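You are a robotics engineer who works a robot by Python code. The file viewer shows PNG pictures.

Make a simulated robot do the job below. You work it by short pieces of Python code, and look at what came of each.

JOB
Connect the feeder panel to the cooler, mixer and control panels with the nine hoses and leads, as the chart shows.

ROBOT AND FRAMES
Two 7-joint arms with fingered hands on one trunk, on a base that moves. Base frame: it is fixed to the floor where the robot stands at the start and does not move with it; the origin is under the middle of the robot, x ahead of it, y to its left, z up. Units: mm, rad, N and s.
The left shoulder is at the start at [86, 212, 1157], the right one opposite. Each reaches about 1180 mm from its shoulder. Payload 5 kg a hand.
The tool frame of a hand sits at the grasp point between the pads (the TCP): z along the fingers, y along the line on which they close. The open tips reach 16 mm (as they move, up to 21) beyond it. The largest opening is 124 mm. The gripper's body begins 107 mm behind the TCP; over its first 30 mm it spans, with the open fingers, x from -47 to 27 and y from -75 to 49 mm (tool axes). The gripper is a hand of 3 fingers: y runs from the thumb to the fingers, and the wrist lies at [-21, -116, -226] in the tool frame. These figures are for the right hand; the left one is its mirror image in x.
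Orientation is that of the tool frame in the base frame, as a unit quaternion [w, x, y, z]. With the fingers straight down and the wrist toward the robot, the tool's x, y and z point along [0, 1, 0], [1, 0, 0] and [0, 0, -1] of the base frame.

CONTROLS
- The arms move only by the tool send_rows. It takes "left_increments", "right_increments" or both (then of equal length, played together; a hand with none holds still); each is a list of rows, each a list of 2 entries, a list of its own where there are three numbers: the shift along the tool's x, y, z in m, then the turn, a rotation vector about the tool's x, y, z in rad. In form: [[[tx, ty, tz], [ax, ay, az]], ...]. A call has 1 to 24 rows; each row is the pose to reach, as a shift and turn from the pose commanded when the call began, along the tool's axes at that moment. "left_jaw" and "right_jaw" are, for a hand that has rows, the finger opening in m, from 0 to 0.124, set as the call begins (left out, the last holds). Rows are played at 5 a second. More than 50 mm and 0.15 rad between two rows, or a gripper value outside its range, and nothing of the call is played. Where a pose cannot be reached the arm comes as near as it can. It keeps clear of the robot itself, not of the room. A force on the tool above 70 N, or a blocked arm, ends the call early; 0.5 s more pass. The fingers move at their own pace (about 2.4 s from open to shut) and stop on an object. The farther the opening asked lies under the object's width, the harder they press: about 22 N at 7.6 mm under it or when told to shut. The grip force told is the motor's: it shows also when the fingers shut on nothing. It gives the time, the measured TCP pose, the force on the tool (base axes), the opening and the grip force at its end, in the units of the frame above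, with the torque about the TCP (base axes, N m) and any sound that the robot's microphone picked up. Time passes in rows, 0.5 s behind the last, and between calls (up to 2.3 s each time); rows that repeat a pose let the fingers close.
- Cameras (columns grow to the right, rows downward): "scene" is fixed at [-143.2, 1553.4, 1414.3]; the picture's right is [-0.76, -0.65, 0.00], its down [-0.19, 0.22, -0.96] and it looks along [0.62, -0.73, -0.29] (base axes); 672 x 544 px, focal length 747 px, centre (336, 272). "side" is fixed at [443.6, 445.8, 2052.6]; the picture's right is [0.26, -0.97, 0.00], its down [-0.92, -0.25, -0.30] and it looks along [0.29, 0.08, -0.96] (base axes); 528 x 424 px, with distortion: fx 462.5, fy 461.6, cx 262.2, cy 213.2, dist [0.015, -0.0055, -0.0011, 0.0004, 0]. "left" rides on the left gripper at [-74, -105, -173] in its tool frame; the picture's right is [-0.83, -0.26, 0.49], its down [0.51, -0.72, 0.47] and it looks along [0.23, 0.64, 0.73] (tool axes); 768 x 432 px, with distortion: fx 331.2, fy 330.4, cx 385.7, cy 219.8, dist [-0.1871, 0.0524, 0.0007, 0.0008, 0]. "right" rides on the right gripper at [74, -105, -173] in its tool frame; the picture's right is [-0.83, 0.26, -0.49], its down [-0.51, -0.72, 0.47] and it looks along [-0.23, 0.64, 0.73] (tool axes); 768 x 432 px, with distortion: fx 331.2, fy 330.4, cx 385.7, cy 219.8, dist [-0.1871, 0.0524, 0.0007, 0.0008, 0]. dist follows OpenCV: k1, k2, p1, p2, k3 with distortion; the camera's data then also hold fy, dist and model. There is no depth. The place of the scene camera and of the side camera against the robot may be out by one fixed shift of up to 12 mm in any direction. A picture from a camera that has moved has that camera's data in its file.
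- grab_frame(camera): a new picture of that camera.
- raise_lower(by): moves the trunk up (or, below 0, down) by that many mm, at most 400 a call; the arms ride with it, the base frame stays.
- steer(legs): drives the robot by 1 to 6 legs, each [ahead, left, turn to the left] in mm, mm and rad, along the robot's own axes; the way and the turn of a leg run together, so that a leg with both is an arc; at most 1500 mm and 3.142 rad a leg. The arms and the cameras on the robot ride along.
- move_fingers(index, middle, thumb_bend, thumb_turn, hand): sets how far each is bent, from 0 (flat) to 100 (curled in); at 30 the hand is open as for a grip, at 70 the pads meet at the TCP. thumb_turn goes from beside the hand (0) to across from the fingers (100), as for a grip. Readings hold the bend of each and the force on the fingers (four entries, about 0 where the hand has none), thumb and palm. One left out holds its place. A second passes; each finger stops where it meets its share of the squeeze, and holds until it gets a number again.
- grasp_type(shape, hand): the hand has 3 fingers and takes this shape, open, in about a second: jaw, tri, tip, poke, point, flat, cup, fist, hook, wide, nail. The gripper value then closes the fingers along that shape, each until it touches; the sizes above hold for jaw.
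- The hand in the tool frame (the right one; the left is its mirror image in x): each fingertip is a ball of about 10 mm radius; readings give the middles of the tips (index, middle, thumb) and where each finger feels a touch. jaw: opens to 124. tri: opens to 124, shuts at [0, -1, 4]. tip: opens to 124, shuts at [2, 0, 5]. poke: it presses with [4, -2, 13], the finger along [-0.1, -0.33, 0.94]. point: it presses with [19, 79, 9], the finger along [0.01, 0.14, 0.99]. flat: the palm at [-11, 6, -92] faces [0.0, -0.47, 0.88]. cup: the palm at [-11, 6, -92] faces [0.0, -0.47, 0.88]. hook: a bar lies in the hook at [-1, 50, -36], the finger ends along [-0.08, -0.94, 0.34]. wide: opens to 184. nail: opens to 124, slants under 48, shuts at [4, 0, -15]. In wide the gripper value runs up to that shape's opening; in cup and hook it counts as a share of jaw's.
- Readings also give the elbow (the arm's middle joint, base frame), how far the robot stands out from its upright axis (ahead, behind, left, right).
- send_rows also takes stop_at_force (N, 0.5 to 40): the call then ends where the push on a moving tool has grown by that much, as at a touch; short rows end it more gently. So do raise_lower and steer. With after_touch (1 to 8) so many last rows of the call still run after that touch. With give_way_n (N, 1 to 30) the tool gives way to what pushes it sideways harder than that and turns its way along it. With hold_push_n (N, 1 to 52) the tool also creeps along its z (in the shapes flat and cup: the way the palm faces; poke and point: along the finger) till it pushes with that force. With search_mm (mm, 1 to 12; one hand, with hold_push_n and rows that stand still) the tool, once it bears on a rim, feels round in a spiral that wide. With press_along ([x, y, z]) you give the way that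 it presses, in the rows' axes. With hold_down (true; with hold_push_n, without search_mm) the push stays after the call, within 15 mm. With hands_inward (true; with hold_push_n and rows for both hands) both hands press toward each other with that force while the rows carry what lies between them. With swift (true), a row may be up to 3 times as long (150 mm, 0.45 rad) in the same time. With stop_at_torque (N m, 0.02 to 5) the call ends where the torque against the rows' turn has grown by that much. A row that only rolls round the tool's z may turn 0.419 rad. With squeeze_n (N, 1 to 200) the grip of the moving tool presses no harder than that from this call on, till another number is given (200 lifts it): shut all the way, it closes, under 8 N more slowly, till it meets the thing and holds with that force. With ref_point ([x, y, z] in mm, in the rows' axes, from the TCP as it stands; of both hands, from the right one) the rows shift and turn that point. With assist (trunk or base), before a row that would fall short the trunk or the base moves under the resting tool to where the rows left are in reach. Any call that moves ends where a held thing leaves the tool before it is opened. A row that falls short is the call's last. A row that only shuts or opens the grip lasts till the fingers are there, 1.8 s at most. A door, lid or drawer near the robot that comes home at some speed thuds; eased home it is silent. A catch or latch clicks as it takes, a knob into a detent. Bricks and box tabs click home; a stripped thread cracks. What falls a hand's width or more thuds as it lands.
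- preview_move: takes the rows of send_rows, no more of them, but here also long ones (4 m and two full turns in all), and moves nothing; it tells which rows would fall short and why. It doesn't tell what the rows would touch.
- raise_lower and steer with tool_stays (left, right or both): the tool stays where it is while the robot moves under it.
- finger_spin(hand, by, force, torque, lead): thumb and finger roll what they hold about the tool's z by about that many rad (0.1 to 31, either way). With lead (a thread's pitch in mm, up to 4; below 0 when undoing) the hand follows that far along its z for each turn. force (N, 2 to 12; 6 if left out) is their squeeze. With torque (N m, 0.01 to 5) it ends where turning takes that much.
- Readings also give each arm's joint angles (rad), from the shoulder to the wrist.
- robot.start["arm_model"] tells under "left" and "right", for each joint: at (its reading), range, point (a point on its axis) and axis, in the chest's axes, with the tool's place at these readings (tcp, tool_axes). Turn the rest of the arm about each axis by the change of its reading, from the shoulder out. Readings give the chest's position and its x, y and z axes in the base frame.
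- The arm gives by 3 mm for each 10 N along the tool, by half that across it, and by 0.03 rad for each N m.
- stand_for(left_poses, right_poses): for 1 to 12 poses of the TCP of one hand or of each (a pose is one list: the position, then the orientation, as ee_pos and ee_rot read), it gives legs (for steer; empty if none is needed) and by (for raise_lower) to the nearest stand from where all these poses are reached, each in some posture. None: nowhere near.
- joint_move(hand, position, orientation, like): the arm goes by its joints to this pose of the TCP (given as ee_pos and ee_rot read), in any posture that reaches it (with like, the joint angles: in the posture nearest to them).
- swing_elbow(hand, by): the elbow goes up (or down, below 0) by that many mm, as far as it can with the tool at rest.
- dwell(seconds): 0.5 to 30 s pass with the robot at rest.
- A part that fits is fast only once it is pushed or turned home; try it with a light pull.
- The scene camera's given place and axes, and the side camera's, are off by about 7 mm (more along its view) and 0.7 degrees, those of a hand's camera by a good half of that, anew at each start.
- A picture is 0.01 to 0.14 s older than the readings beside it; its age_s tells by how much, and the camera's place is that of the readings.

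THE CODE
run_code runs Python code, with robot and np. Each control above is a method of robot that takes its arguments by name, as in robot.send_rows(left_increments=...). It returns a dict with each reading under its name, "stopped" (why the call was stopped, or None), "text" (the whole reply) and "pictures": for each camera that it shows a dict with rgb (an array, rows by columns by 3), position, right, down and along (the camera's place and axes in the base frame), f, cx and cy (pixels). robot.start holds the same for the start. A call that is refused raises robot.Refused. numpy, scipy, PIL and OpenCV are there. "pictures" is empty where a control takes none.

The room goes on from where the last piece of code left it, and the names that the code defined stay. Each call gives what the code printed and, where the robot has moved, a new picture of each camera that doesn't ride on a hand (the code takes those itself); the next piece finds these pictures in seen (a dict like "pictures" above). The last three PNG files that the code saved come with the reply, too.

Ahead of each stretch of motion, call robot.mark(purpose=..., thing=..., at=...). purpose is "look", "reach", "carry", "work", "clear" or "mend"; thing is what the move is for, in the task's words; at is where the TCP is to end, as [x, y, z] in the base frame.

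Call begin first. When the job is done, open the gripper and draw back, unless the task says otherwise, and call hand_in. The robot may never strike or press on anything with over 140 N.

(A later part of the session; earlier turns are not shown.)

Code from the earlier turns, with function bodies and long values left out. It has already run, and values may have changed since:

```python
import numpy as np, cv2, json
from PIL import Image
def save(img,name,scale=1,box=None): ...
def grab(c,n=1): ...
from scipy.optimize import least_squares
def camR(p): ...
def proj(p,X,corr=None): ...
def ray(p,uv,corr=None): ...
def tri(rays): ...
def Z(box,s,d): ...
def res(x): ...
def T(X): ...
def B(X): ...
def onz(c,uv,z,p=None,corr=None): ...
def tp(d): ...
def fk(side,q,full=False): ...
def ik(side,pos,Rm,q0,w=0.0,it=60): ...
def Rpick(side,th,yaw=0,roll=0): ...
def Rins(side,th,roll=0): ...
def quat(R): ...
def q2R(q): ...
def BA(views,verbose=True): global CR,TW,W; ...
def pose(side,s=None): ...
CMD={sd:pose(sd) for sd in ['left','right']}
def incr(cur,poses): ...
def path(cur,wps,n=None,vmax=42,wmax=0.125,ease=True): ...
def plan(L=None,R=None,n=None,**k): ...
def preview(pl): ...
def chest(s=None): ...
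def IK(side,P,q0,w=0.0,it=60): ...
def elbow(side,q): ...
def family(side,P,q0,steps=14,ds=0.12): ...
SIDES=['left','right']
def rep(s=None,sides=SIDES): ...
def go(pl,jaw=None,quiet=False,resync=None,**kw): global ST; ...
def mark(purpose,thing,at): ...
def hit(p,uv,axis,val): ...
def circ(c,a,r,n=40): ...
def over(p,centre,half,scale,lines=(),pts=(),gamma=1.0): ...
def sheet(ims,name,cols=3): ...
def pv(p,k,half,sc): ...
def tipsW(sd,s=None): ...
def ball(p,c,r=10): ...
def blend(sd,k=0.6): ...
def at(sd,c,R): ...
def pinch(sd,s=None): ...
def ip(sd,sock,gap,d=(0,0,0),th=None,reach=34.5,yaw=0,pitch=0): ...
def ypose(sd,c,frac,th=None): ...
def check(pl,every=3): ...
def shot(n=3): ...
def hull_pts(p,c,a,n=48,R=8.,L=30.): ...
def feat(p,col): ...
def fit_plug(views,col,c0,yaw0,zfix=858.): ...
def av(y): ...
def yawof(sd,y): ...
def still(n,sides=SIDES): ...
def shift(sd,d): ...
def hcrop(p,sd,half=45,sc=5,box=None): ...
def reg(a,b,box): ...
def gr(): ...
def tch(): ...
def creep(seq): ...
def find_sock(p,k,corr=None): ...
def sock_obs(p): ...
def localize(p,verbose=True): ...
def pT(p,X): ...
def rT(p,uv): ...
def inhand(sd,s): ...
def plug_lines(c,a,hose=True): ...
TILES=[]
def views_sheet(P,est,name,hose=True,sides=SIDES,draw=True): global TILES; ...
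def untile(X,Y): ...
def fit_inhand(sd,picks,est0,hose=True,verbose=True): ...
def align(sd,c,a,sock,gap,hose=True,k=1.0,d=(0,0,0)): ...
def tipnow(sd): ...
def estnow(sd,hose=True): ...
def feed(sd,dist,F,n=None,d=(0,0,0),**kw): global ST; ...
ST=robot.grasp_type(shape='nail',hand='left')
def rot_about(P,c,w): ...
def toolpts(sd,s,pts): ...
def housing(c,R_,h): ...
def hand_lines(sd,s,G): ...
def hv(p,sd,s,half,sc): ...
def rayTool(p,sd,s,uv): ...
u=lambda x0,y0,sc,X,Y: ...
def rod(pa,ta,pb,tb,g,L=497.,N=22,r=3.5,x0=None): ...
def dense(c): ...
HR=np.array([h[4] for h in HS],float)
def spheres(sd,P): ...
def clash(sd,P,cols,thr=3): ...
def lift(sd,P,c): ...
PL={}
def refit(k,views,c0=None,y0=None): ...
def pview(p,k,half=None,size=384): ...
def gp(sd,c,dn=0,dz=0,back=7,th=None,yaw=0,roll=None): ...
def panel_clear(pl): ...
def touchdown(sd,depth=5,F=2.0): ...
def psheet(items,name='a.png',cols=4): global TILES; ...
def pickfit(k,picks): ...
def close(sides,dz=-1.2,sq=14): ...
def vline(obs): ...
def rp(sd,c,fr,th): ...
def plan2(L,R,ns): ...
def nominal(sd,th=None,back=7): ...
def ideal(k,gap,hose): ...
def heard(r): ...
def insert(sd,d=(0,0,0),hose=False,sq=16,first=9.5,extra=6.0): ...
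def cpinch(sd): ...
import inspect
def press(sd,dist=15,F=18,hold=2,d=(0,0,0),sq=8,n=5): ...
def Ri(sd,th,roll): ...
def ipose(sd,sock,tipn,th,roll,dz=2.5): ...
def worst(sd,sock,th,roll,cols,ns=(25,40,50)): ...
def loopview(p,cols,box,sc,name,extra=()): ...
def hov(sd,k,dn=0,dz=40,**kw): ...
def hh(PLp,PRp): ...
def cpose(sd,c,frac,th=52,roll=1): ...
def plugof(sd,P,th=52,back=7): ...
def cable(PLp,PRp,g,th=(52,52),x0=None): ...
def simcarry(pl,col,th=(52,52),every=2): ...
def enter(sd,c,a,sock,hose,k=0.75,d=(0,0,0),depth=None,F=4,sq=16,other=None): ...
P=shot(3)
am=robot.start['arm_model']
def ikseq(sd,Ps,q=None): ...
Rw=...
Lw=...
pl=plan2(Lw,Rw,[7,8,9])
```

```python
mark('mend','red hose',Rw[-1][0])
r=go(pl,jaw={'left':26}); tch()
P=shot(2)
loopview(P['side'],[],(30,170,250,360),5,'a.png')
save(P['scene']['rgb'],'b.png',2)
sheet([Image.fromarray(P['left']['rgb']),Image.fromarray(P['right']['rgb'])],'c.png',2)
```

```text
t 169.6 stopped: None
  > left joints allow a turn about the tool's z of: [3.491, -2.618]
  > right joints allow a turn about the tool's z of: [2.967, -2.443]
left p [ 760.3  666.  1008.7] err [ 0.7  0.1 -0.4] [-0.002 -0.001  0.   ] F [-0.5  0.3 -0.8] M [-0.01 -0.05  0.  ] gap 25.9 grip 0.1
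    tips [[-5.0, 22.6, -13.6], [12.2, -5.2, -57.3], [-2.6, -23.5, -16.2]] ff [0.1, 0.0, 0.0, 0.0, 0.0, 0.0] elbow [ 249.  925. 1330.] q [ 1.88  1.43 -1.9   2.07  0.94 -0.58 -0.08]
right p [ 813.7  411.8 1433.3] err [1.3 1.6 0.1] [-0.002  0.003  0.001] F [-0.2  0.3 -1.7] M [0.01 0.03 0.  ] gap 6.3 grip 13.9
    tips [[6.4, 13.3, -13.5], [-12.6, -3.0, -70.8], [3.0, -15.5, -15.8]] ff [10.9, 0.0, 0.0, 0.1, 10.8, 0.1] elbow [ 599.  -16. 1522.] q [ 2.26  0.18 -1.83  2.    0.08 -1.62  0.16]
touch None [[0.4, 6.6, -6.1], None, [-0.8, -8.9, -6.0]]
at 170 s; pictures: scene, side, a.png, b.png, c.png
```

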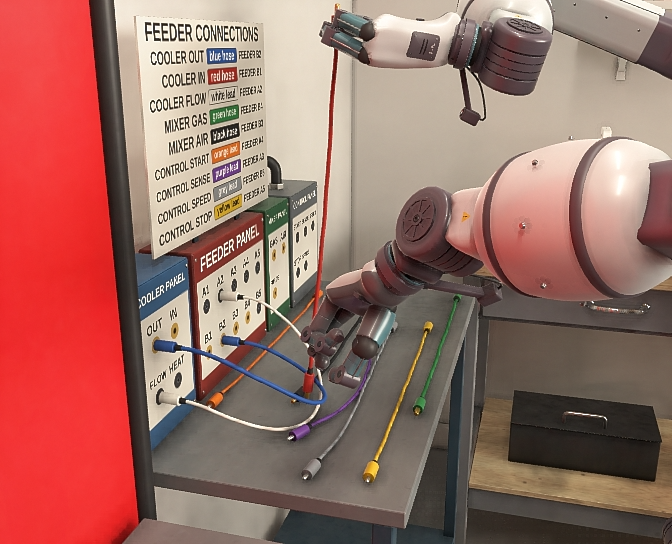

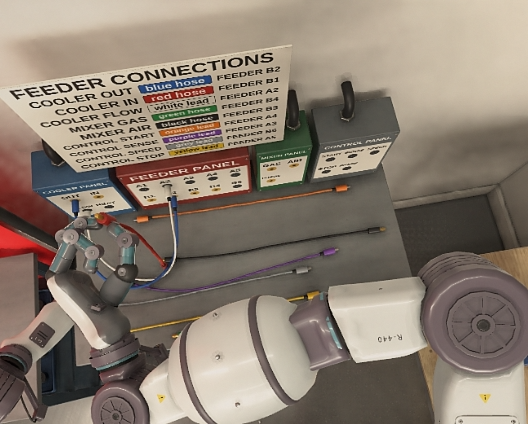

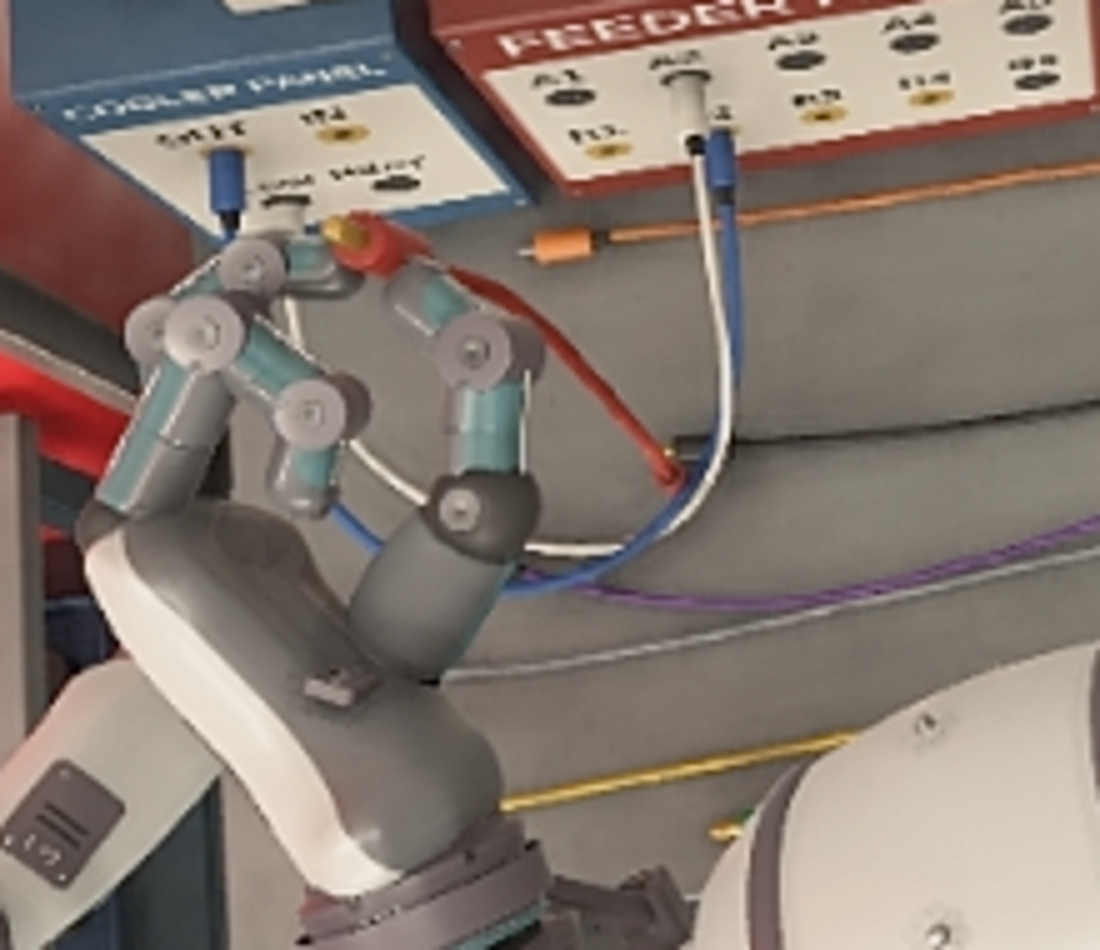

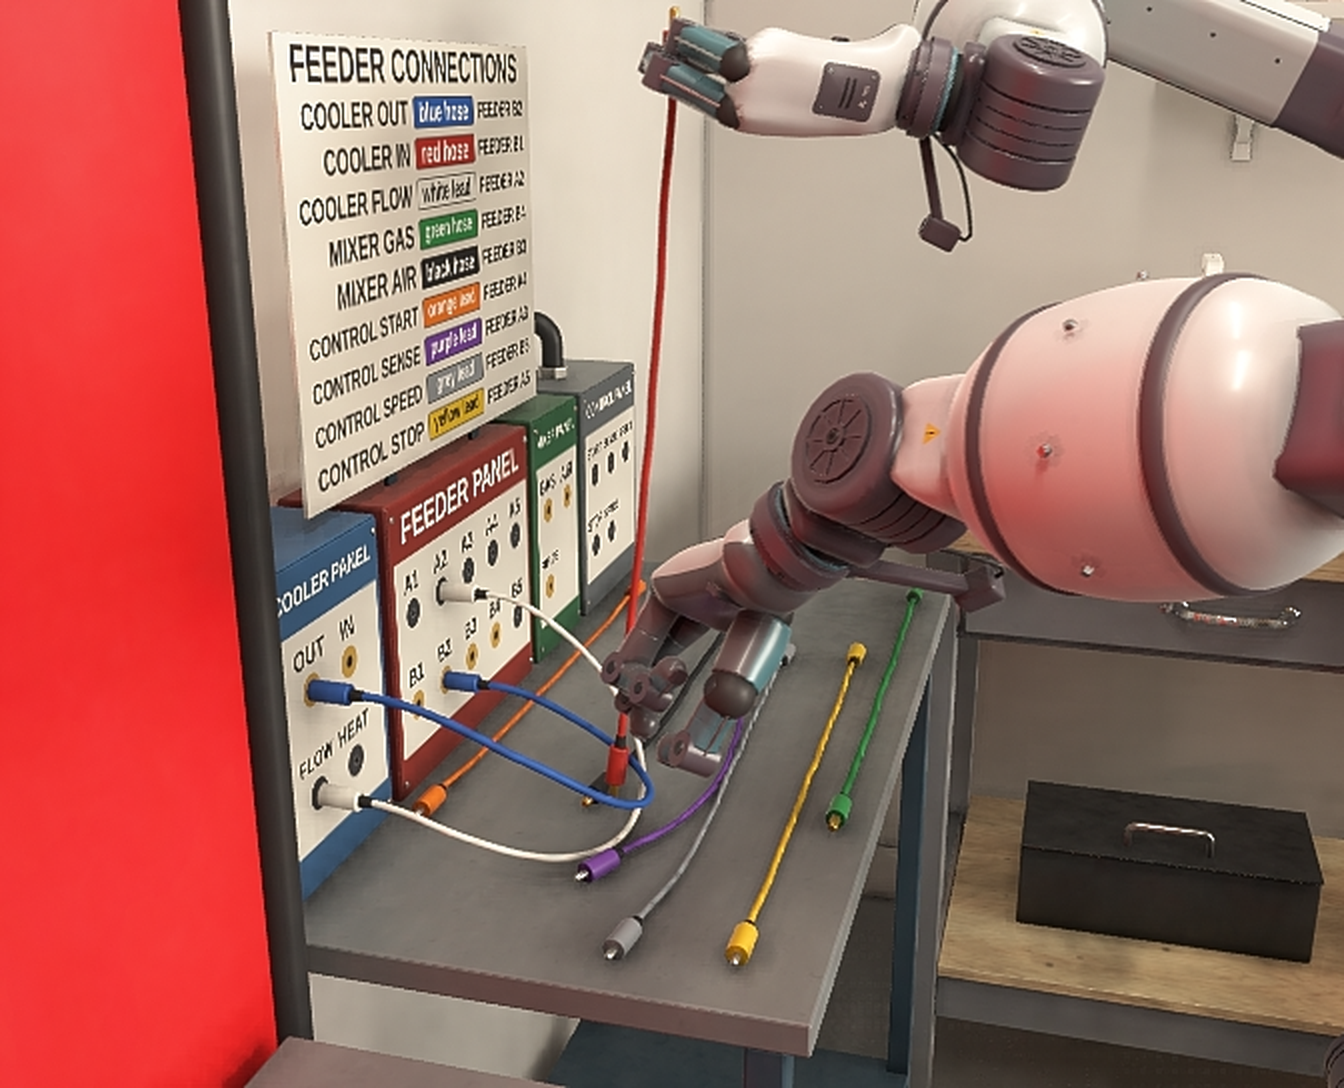

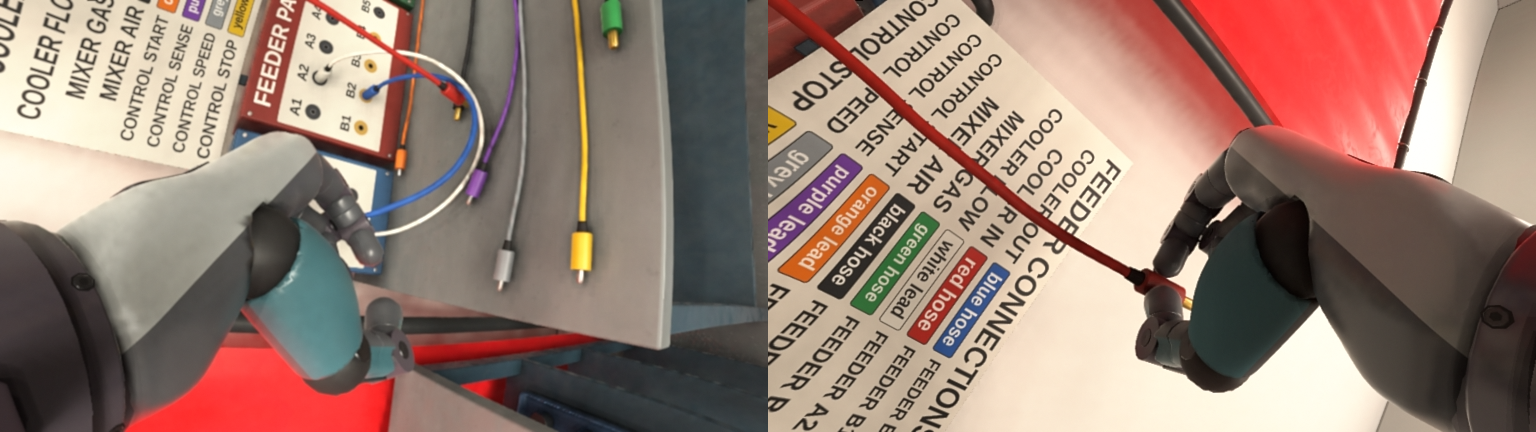

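```python
for c_ in ('scene','side'): localize(P[c_],False)
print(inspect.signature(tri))
X1=hit(P['scene'],(308,382.5),2,895); X2=hit(P['side'],(163.6,264),2,895); print(X1,X2)
def rc(n): 
    u_=np.arange(1,n+1)/n; return u_-np.sin(2*np.pi*u_)/(2*np.pi)
c0=cpinch('right'); 
ps=[]
for s in rc(5): ps.append(cpose('right',c0+s*np.array([25,8,50]),0.7-0.1*s,th=106))
c1=c0+[25,8,50]
for s in rc(13): ps.append(cpose('right',c1+s*(np.array([742,470,1472])-c1),0.6-0.3*s,th=106-6*s))
pl={'right':ps}; check(pl)
```

```text
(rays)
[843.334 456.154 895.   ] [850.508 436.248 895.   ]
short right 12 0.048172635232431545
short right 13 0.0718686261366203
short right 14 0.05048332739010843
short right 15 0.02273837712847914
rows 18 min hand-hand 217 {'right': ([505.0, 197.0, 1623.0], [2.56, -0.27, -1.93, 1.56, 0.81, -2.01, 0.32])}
at 170 s; pictures: none, as the robot has not moved
```

```python
ps=[]
for s in rc(5): ps.append(cpose('right',c0+s*np.array([28,14,50]),0.7,th=106))
c1=c0+[28,14,50]
for s in rc(13): ps.append(cpose('right',c1+s*(np.array([742,480,1472])-c1),0.7-0.1*s,th=106-3*s))
pl={'right':ps}; check(pl)
tipL=np.array([745,490,852.])
lay=[cpose('right',tipL+[0,-ch*np.sin(np.radians(al)),ch*np.cos(np.radians(al))],fr,th=107-ln) for al,ch,ln,fr in ((2,565,3,0.58),(15,560,10,0.42),(30,548,20,0.25),(45,540,32,0.1),(60,540,48,0.02),(75,550,66,0),(87,562,83,0))]
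sv=CMD['right']; CMD['right']=ps[-1]; pl2=plan2(None,lay,[2,4,4,4,4,4,4]); CMD['right']=sv
check({'right':ps+pl2['right']}); panel_clear(pl2); print([hh(CMD['left'],b_)[0] for b_ in pl2['right']])
```

```text
rows 18 min hand-hand 268 {'right': ([586.0, 87.0, 1546.0], [2.31, -0.03, -1.7, 1.87, 0.28, -1.85, 0.09])}
right max step 39.9 0.084
short right 22 0.058445876546140946
short right 23 0.07807349335618487
short right 24 0.05555954642257281
short right 25 0.026412278700029147
short right 26 0.011247976692544452
rows 44 min hand-hand 244 {'right': ([479.0, -325.0, 1355.0], [1.99, 0.9, -2.37, 2.06, 0.46, -1.21, 1.51])}
{'right': {'panel': 202.8, 'table': 22.0, 'post': 272}}
[165, 151, 152, 164, 181, 196, 207, 218, 229, 241, 253, 266, 281, 298, 317, 339, 362, 383, 402, 420, 438, 454, 470, 487, 504, 519]
at 170 s; pictures: none, as the robot has not moved
```

```python
mark('mend','red hose',ps[-1][0])
r=go(pl); tch()
P=shot(1)
loopview(P['side'],[],(30,170,250,360),4,'a.png')
save(P['left']['rgb'],'c.png',1.5)
```

```text
t 175.1 stopped: None
  > right joints allow a turn about the tool's z of: [2.443, -1.92]
right p [ 755.1  474.1 1478.3] err [ 1.3  1.1 -1.2] [-0.004 -0.     0.001] F [ 0.3 -0.9 -0.9] M [ 0.04 -0.01  0.03] gap 6.3 grip 14.2
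    tips [[6.4, 13.3, -13.5], [-12.6, -3.0, -70.8], [3.0, -15.5, -15.8]] ff [12.7, 0.0, 0.0, 0.1, 12.5, 0.0] elbow [ 599.   85. 1522.] q [ 2.26 -0.03 -1.66  1.87  0.22 -1.86  0.03]
touch None [[0.9, 6.8, -7.5], None, [-2.6, -7.9, -5.6]]
at 176 s; pictures: scene, side, a.png, c.png
```

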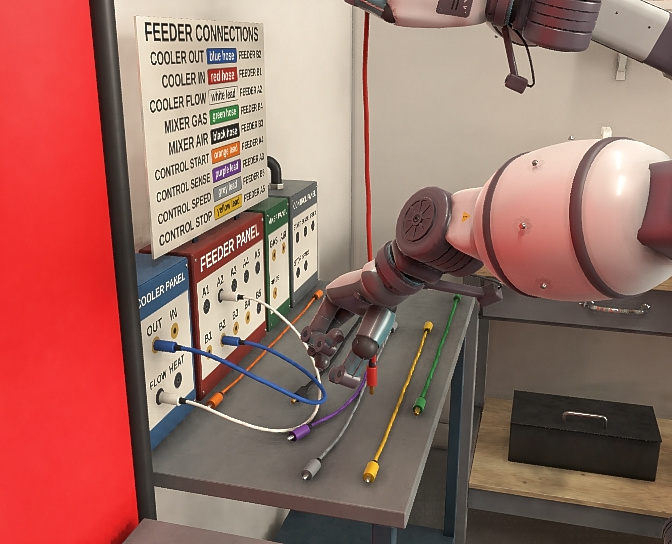

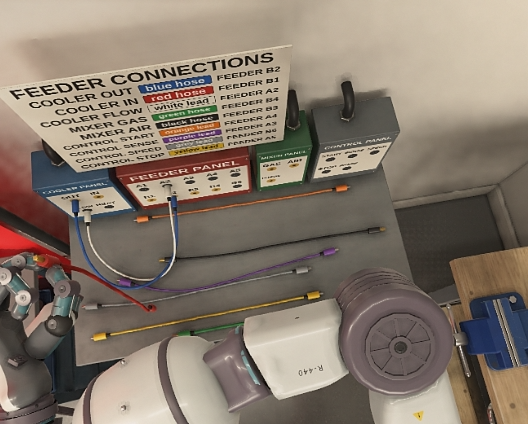

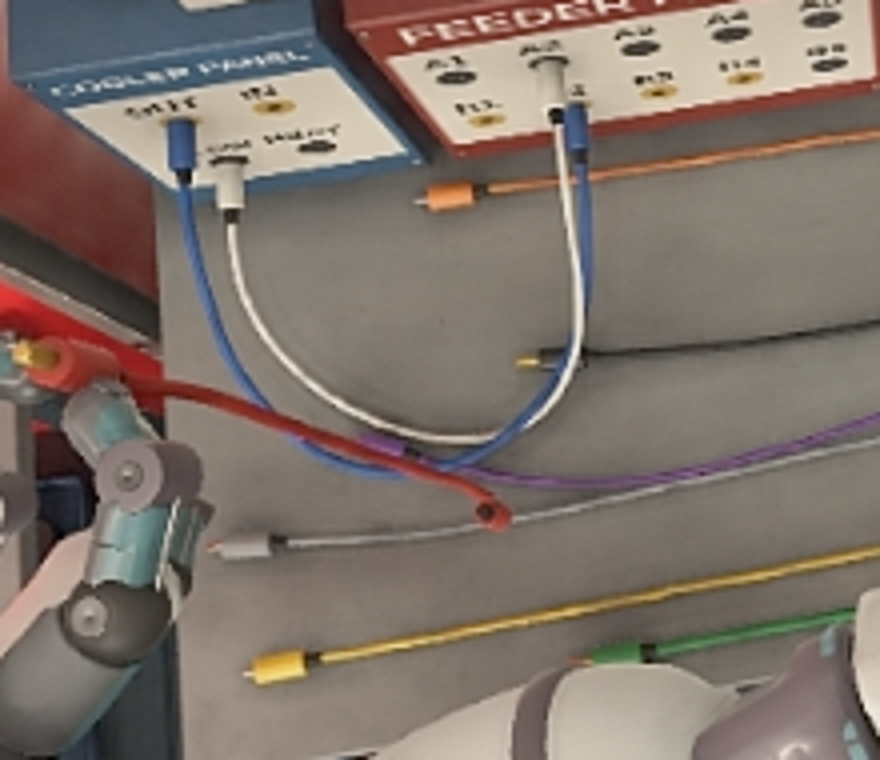

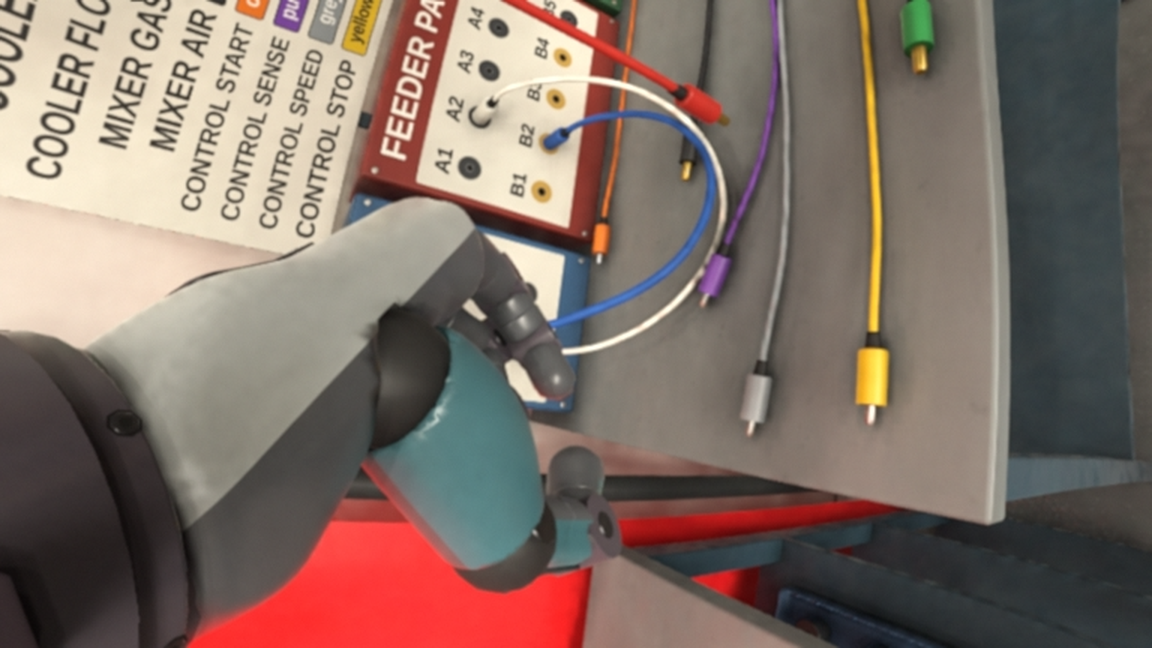

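```python
def redspot(p,X0,half=18):
    uv=pT(p,np.array(X0,float)); x0,y0=int(uv[0])-half,int(uv[1])-half; im=p['rgb'][y0:y0+2*half,x0:x0+2*half].astype(float)
    m=((im[...,0]>1.7*im[...,1])&(im[...,0]>1.7*im[...,2])&(im[...,0]>90)).astype(np.uint8)
    import cv2; dt=cv2.distanceTransform(m,cv2.DIST_L2,3); w=(dt>0.8*dt.max())*dt; yy,xx=np.nonzero(w)
    return x0+xx.mean(),y0+yy.mean()
for i in range(4):
    p=grab('side',1); uv=redspot(p,[745,470,930],12); print(np.round(uv,1),hit(p,uv,2,930).round(1))
P=shot(1)
print(hit(P['scene'],redspot(P['scene'],[745,470,930],20),1,470).round(1))
```

```text
[157. 294.] [772.4 453.9 930. ]
[157. 294.] [772.4 453.9 930. ]
[157. 294.] [772.4 453.9 930. ]
[157.  294.5] [771.2 454.1 930. ]
code95:6: RuntimeWarning: Mean of empty slice.
  return x0+xx.mean(),y0+yy.mean()
numpy/_core/_methods.py:144: RuntimeWarning: invalid value encountered in scalar divide
  ret = ret.dtype.type(ret / rcount)
[nan nan nan]
at 179 s; pictures: none, as the robot has not moved
```

```python
ims=[over(P['scene'],[760,465,930],40,6),over(P['side'],[760,465,930],24,10),over(P['left'],[760,465,930],60,4)]
sheet(ims,'b.png',3)
```

```text
at 179 s; pictures: b.png
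```

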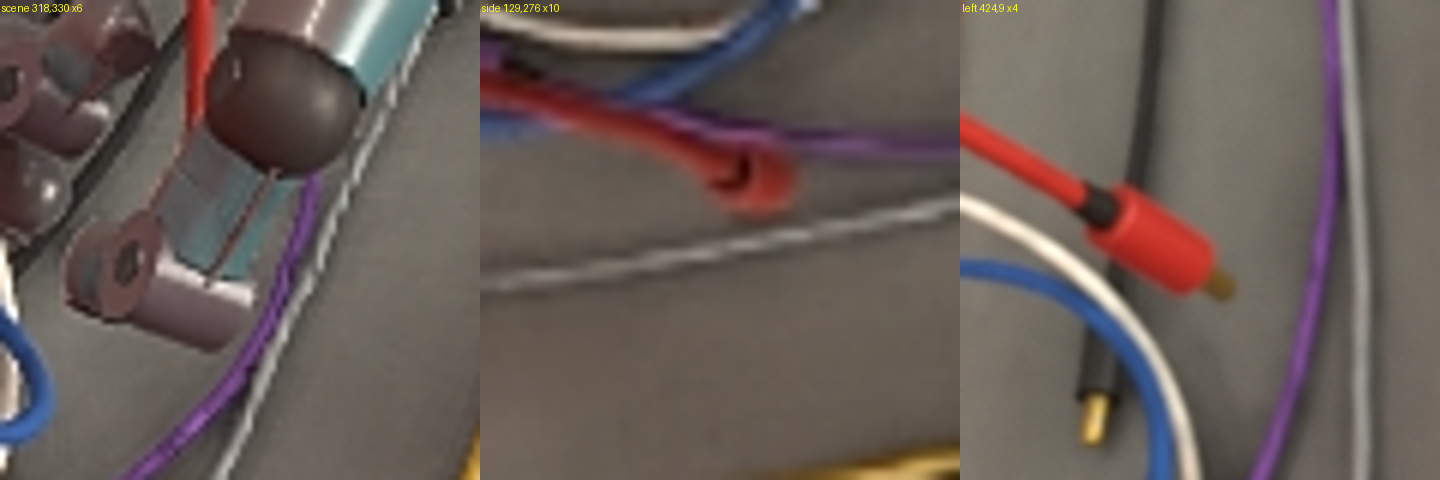

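```python
tipL=np.array([742,490,852.])
lay=[cpose('right',tipL+[dn_,de-ch*np.sin(np.radians(al)),ch*np.cos(np.radians(al))],fr,th=105-ln) for al,ch,ln,fr,dn_,de in ((0,568,2,0.6,-26,18),(15,562,9,0.5,-20,10),(30,550,19,0.32,-10,0),(45,542,31,0.15,-4,0),(60,542,47,0.04,0,0),(75,552,65,0,2,0),(86,563,80,0,3,0))]
pl=plan2(None,lay,[4,4,4,4,4,4,4]); check(pl)
mark('mend','red hose',lay[-1][0])
r=go({'right':pl['right'][:16]},quiet=True); print(r['stopped'],r['right_finger_gap'],heard(r))
if not r['stopped']:
    Lw=[cpose('left',[742,600,990],0.25,th=27),cpose('left',[735,470,940],0.0,th=25)]
    r=go({'right':pl['right'][16:],'left':path(CMD['left'],Lw,12)}); tch()
P=shot(2)
sheet([Image.fromarray(P['left']['rgb']),Image.fromarray(P['right']['rgb'])],'c.png',2)
loopview(P['side'],[],(60,170,420,370),4,'a.png')
```

```text
right max step 51.6 0.089
short right 6 0.04381262512919601
short right 7 0.0713655558074918
short right 8 0.07637091509482903
short right 9 0.05832837545831238
short right 10 0.03101867430151794
short right 11 0.013660773874760283
rows 28 min hand-hand 224 {'right': ([470.0, -334.0, 1344.0], [1.95, 0.93, -2.29, 2.07, 0.47, -1.26, 1.45])}
Traceback (most recent call last):
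  File "code97", line 6, in <module>
    r=go({'right':pl['right'][:16]},quiet=True); print(r['stopped'],r['right_finger_gap'],heard(r))
  File "code13", line 20, in go
    r=robot.send_rows(**a,**kw); ST=r
Refused: row 7 steps farther than a row can; nothing moved
at 179 s; pictures: scene, side
```

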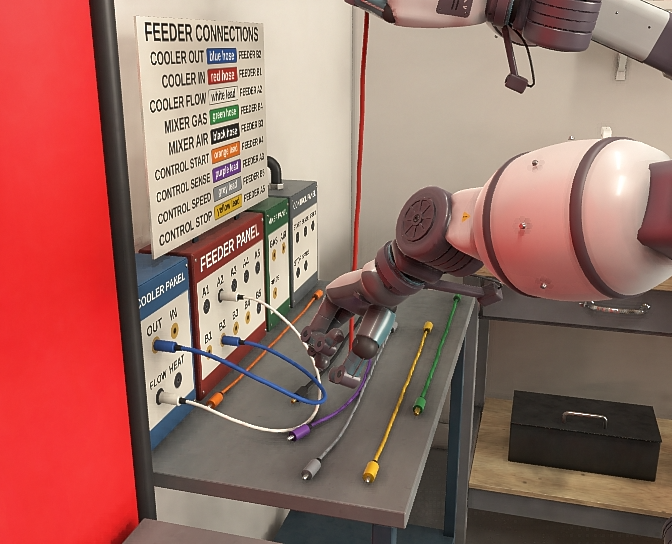

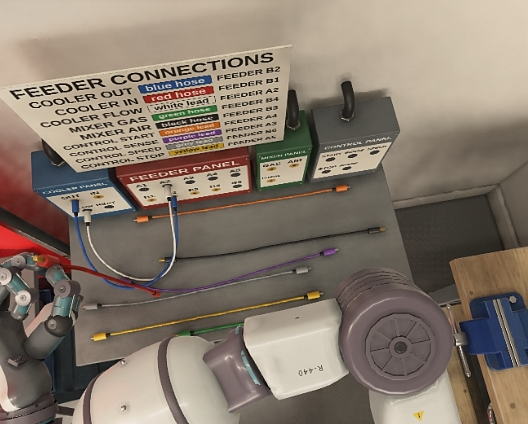

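```python
obs=[]
for i in range(5):
    r=robot.dwell(seconds=0.5); p=grab('side',1); uv=redspot(p,[750,470,930],22); X=hit(p,uv,2,930); obs.append((r['t'],X)); print(r['t'],np.round(uv,1),X.round(1),r['right_finger_gap'])
```

```text
179.2 [140.3 305.4] [752.3 496.3 930. ] 6.3
180.1 [153.1 294. ] [774.1 463.1 930. ] 6.3
181.0 [143.3 300.2] [763.4 488.  930. ] 6.3
181.9 [147.2 300.9] [760.1 478.9 930. ] 6.3
182.4 [148.4 301.6] [757.8 476.3 930. ] 6.3
at 182 s; pictures: scene, side
```

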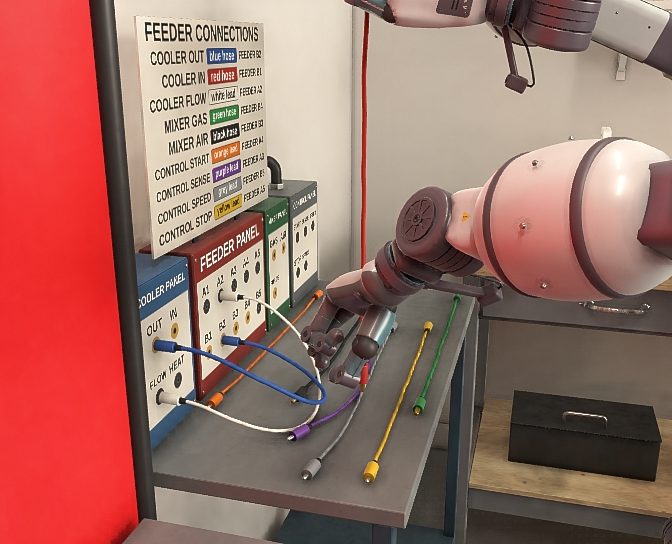

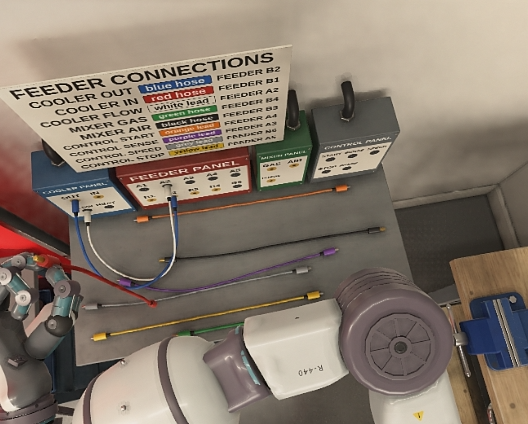

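```python
tipL=np.array([742,490,852.])
lay=[cpose('right',tipL+[dn_,de-ch*np.sin(np.radians(al)),ch*np.cos(np.radians(al))],fr,th=105-ln) for al,ch,ln,fr,dn_,de in ((0,566,2,0.6,-19,0),(15,562,9,0.54,-17,0),(30,550,19,0.36,-10,0),(45,542,31,0.17,-4,0),(60,542,47,0.04,0,0),(75,552,65,0,2,0),(86,563,80,0,3,0))]
pl=plan2(None,lay,[7,5,4,4,4,4,4]); check(pl)
mark('mend','red hose',lay[-1][0])
r=go({'right':pl['right'][:20]},quiet=True); print(r['stopped'],r['right_finger_gap'],heard(r))
if not r['stopped']:
    Lw=[cpose('left',[742,600,990],0.25,th=27),cpose('left',[735,470,940],0.0,th=25)]
    r=go({'right':pl['right'][20:],'left':path(CMD['left'],Lw,12)}); tch()
P=shot(2)
sheet([Image.fromarray(P['left']['rgb']),Image.fromarray(P['right']['rgb'])],'c.png',2)
loopview(P['side'],[],(60,170,420,370),4,'a.png')
```

```text
right max step 39.6 0.095
short right 11 0.014338942145184063
short right 12 0.04574125612276465
short right 13 0.07982810893377087
short right 14 0.0817421004596266
short right 15 0.049115067812177525
short right 16 0.02231513978073235
short right 17 0.011089364859032428
rows 32 min hand-hand 236 {'right': ([465.0, -338.0, 1336.0], [1.92, 0.95, -2.26, 2.07, 0.46, -1.27, 1.43])}
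None 6.4 []
t 190.5 stopped: None
  > left joints allow a turn about the tool's z of: [4.189, -1.571]
  > right joints allow a turn about the tool's z of: [1.745, -4.189]
right p [747.7 -82.  879.1] err [ 1.  -0.2 -0.4] [ 0.002 -0.     0.001] F [ 0.5 -0.3  1.1] M [-0.02 -0.   -0.01] gap 6.4 grip 6.1
    tips [[6.0, 12.9, -15.2], [-12.6, -3.0, -70.8], [2.7, -14.7, -15.6]] ff [11.2, 0.0, 0.0, 0.1, 10.1, 0.1] elbow [ 453. -349. 1309.] q [ 1.83  0.98 -2.14  2.07  0.44 -1.3   1.36]
left p [738.6 479.2 927.5] err [ 1.9 -1.  -0.7] [ 0.002 -0.    -0.003] F [ 0.2 -0.4  0.8] M [0.03 0.03 0.03] gap 25.9 grip 0.1
    tips [[-5.0, 22.6, -13.6], [12.2, -5.2, -57.3], [-2.6, -23.5, -16.2]] ff [0.1, 0.0, 0.1, 0.1, 0.1, 0.0] elbow [ 474.  805. 1265.] q [ 1.66  0.88 -1.82  2.14  0.5  -1.54  1.27]
touch None [[1.1, 7.7, -7.4], None, [0.9, -8.4, -6.1]]
at 191 s; pictures: scene, side, c.png, a.png
```

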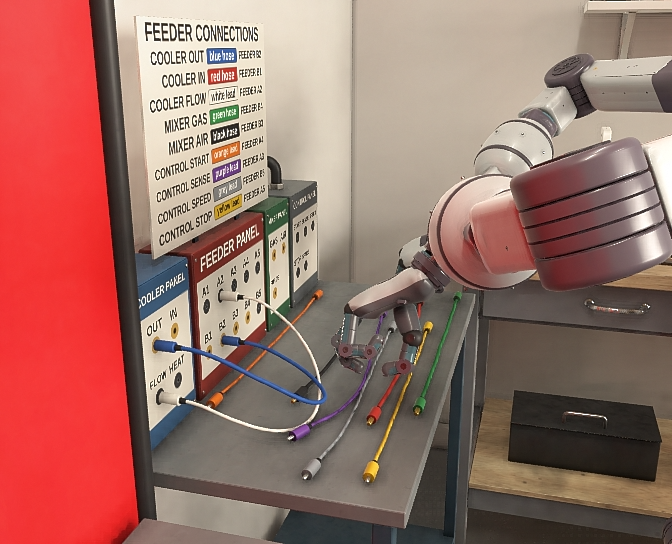

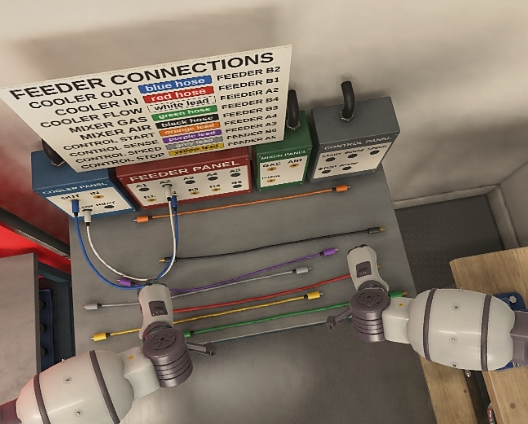

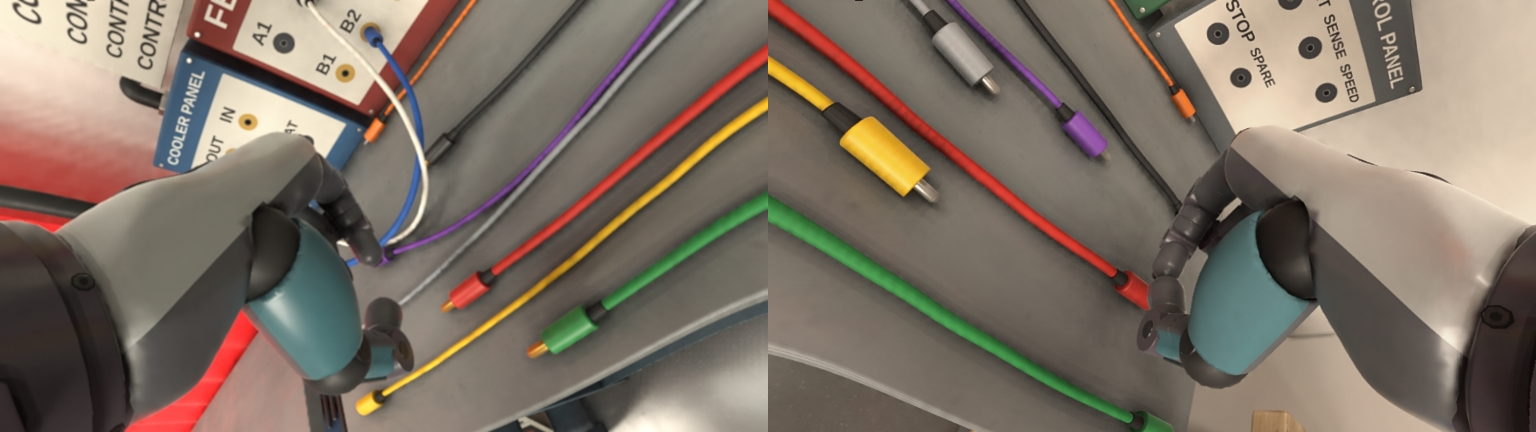

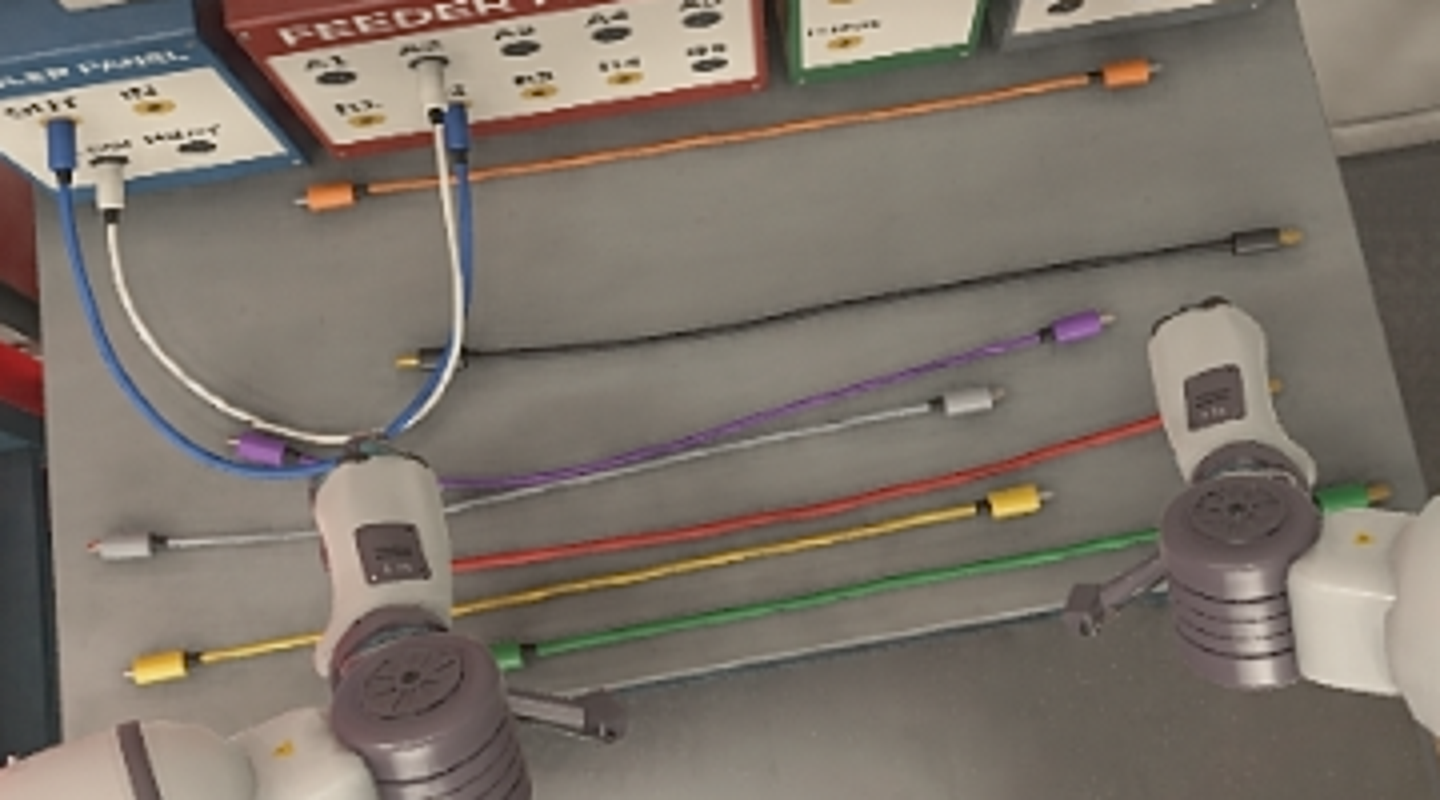

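```python
P=shot(3)
for c_ in P: localize(P[c_],False)
PL['redL']=(np.array([738,468,858.]),np.pi/2); refit('redL',[P['left']])
psheet([(P['left'],'redL'),(P['scene'],'redL')],'a.png')
th25=np.radians(25)
p_,R_=pose('right'); c0=p_+R_@np.array([0.5,-0.5,-7.5]); a0=R_@np.array([-np.cos(th25),0,np.sin(th25)]); c0=c0+a0*7; print(c0,a0)
views_sheet(P,{'right':(c0,a0)},'v.png',hose=True,sides=['right'])
sheet([hcrop(P['right'],'right',60,7)],'b.png',1)
```

```text
redL [735.3 463.8 858. ] 86.8
[747.081 -85.412 885.669] [ 0.001 -1.    -0.002]
at 191 s; pictures: a.png, v.png, b.png
```

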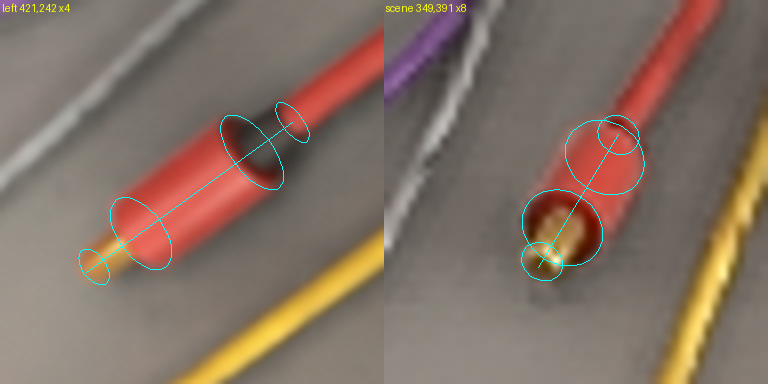

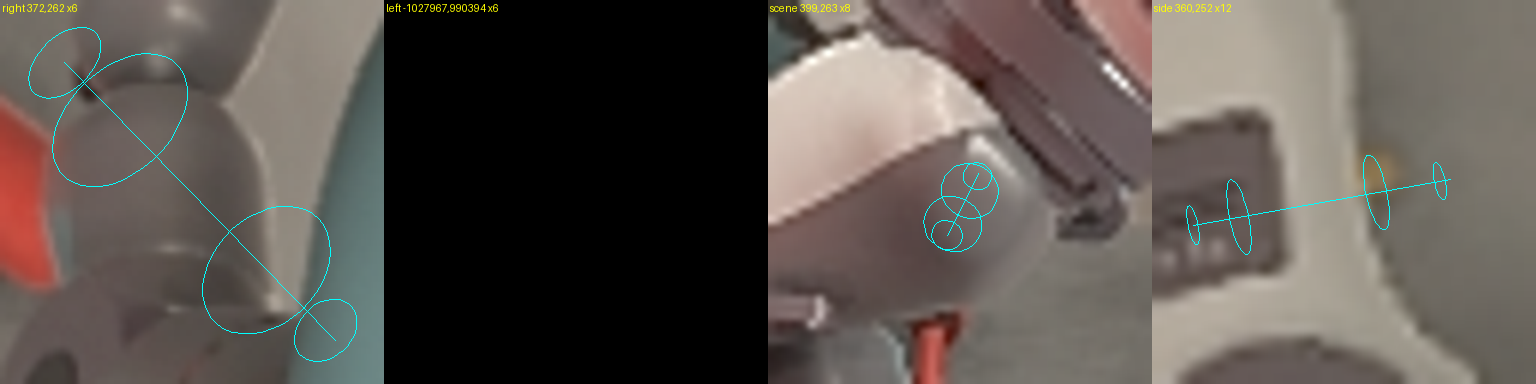

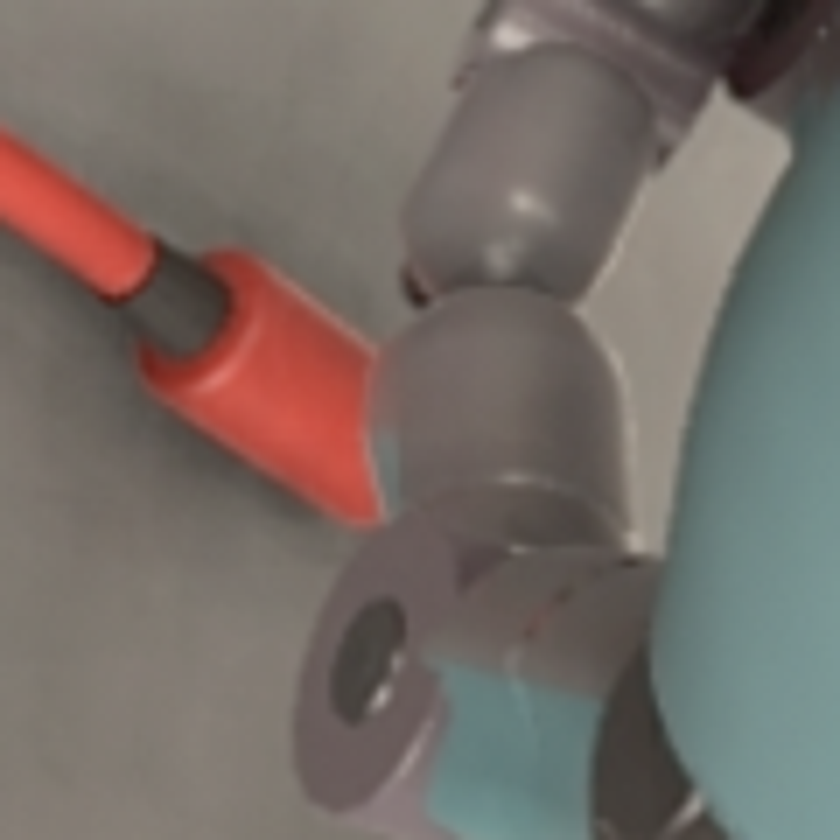

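```python
PL['redR']=(np.array([750,-78,858.]),-np.pi/2)
TILES=[(P['right'],327,235,7),None,None,TILES[3]]
pr=P['right']; obs=[('rear',pr,np.array([327+192/7-.5,235+322/7-.5])),('sr',pr,np.array([327+128/7-.5,235+270/7-.5])),('tip',P['side'],np.array([360+(1392-1152)/12-.5,252+165/12-.5]))]
off={'tip':31.3,'rear':-15,'sr':-25}
s=least_squares(lambda x:np.r_[np.concatenate([(pT(p,np.array([x[0],x[1],858.])+av(x[2])*off[k])-uv)/(0.4 if p['name']=='side' else 1) for k,p,uv in obs]),(x[2]+np.pi/2)/0.15],[750,-78,-np.pi/2]); print(s.x,s.fun.round(1))
PL['redR']=(np.array([s.x[0],s.x[1],858.]),s.x[2])
psheet([(P['right'],'redR'),(P['side'],'redR')],'a.png')
for uv in [(0,0)]: pass
# neighbours of the left plug
pL=P['left']
import cv2
im=pL['rgb'].astype(float); m=(im[...,0]>150)&(im[...,1]>120)&(im[...,2]<0.55*im[...,1]); yy,xx=np.nonzero(m)
Y=np.array([hit(pL,(x,y),2,852.5) for x,y in list(zip(xx,yy))[::15]]); sel=(Y[:,1]>430)&(Y[:,1]<490); print('yellow n',Y[sel,0].mean())
```

```text
[751.635 -81.592  -1.439] [ 0.6 -0.2 -0.2  0.2 -0.3  0.3  0.9]
yellow n 776.1205760211318
at 191 s; pictures: a.png
```

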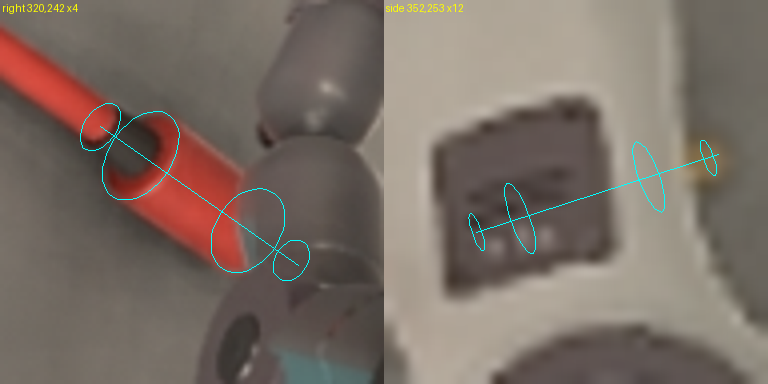

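```python
TH=np.radians(25); ROLL=np.radians(4.5)
for sd in SIDES: blend(sd,0.6)
Lw=[hov('left','redL',dn=2,dz=25),hov('left','redL',dn=2,dz=3)]
Rw=[hov('right','redR',dz=24),hov('right','redR',dz=3)]
pl={'left':path(CMD['left'],Lw,6),'right':[Rw[0]]*2+path(Rw[0],Rw[1:],4)}
mark('mend','red hose',Rw[-1][0])
r=go(pl,jaw=21); tch(); print([pinch(sd).round(1) for sd in SIDES])
P=shot(1)
sheet([hcrop(P[sd],sd,70,5) for sd in SIDES],'b.png',2)
```

```text
t 193.2 stopped: None
  > left joints allow a turn about the tool's z of: [4.363, -1.571]
  > right joints allow a turn about the tool's z of: [1.745, -1.047]
left p [739.7 466.  854. ] err [-0.2 -0.7  2. ] [-0.007 -0.    -0.002] F [-0.4  0.4  0.7] M [0.   0.01 0.03] gap 21.2 grip 0.1
    tips [[-4.6, 21.6, -15.6], [13.4, -4.3, -56.0], [-2.4, -22.7, -16.8]] ff [0.0, 0.0, 0.1, 0.1, 0.1, 0.1] elbow [ 476.  792. 1224.] q [ 1.55  0.84 -1.87  2.07  0.3  -1.46  1.34]
right p [754.  -83.1 851.8] err [-0.4  1.3 -0.2] [-0.002 -0.002 -0.   ] F [-0.2 -0.7  0.2] M [ 0.01 -0.05 -0.01] gap 21.3 grip 0.1
    tips [[5.0, 20.4, -14.8], [-12.9, -6.0, -56.6], [2.8, -21.1, -17.3]] ff [0.1, 0.0, 0.0, 0.0, 0.0, 0.0] elbow [ 442. -353. 1298.] q [ 1.79  1.   -2.18  2.06  0.27 -1.18  1.36]
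touch None None
[array([736.7, 456.1, 865.7]), array([750.3, -73.3, 863.4])]
at 193 s; pictures: scene, side, b.png
```

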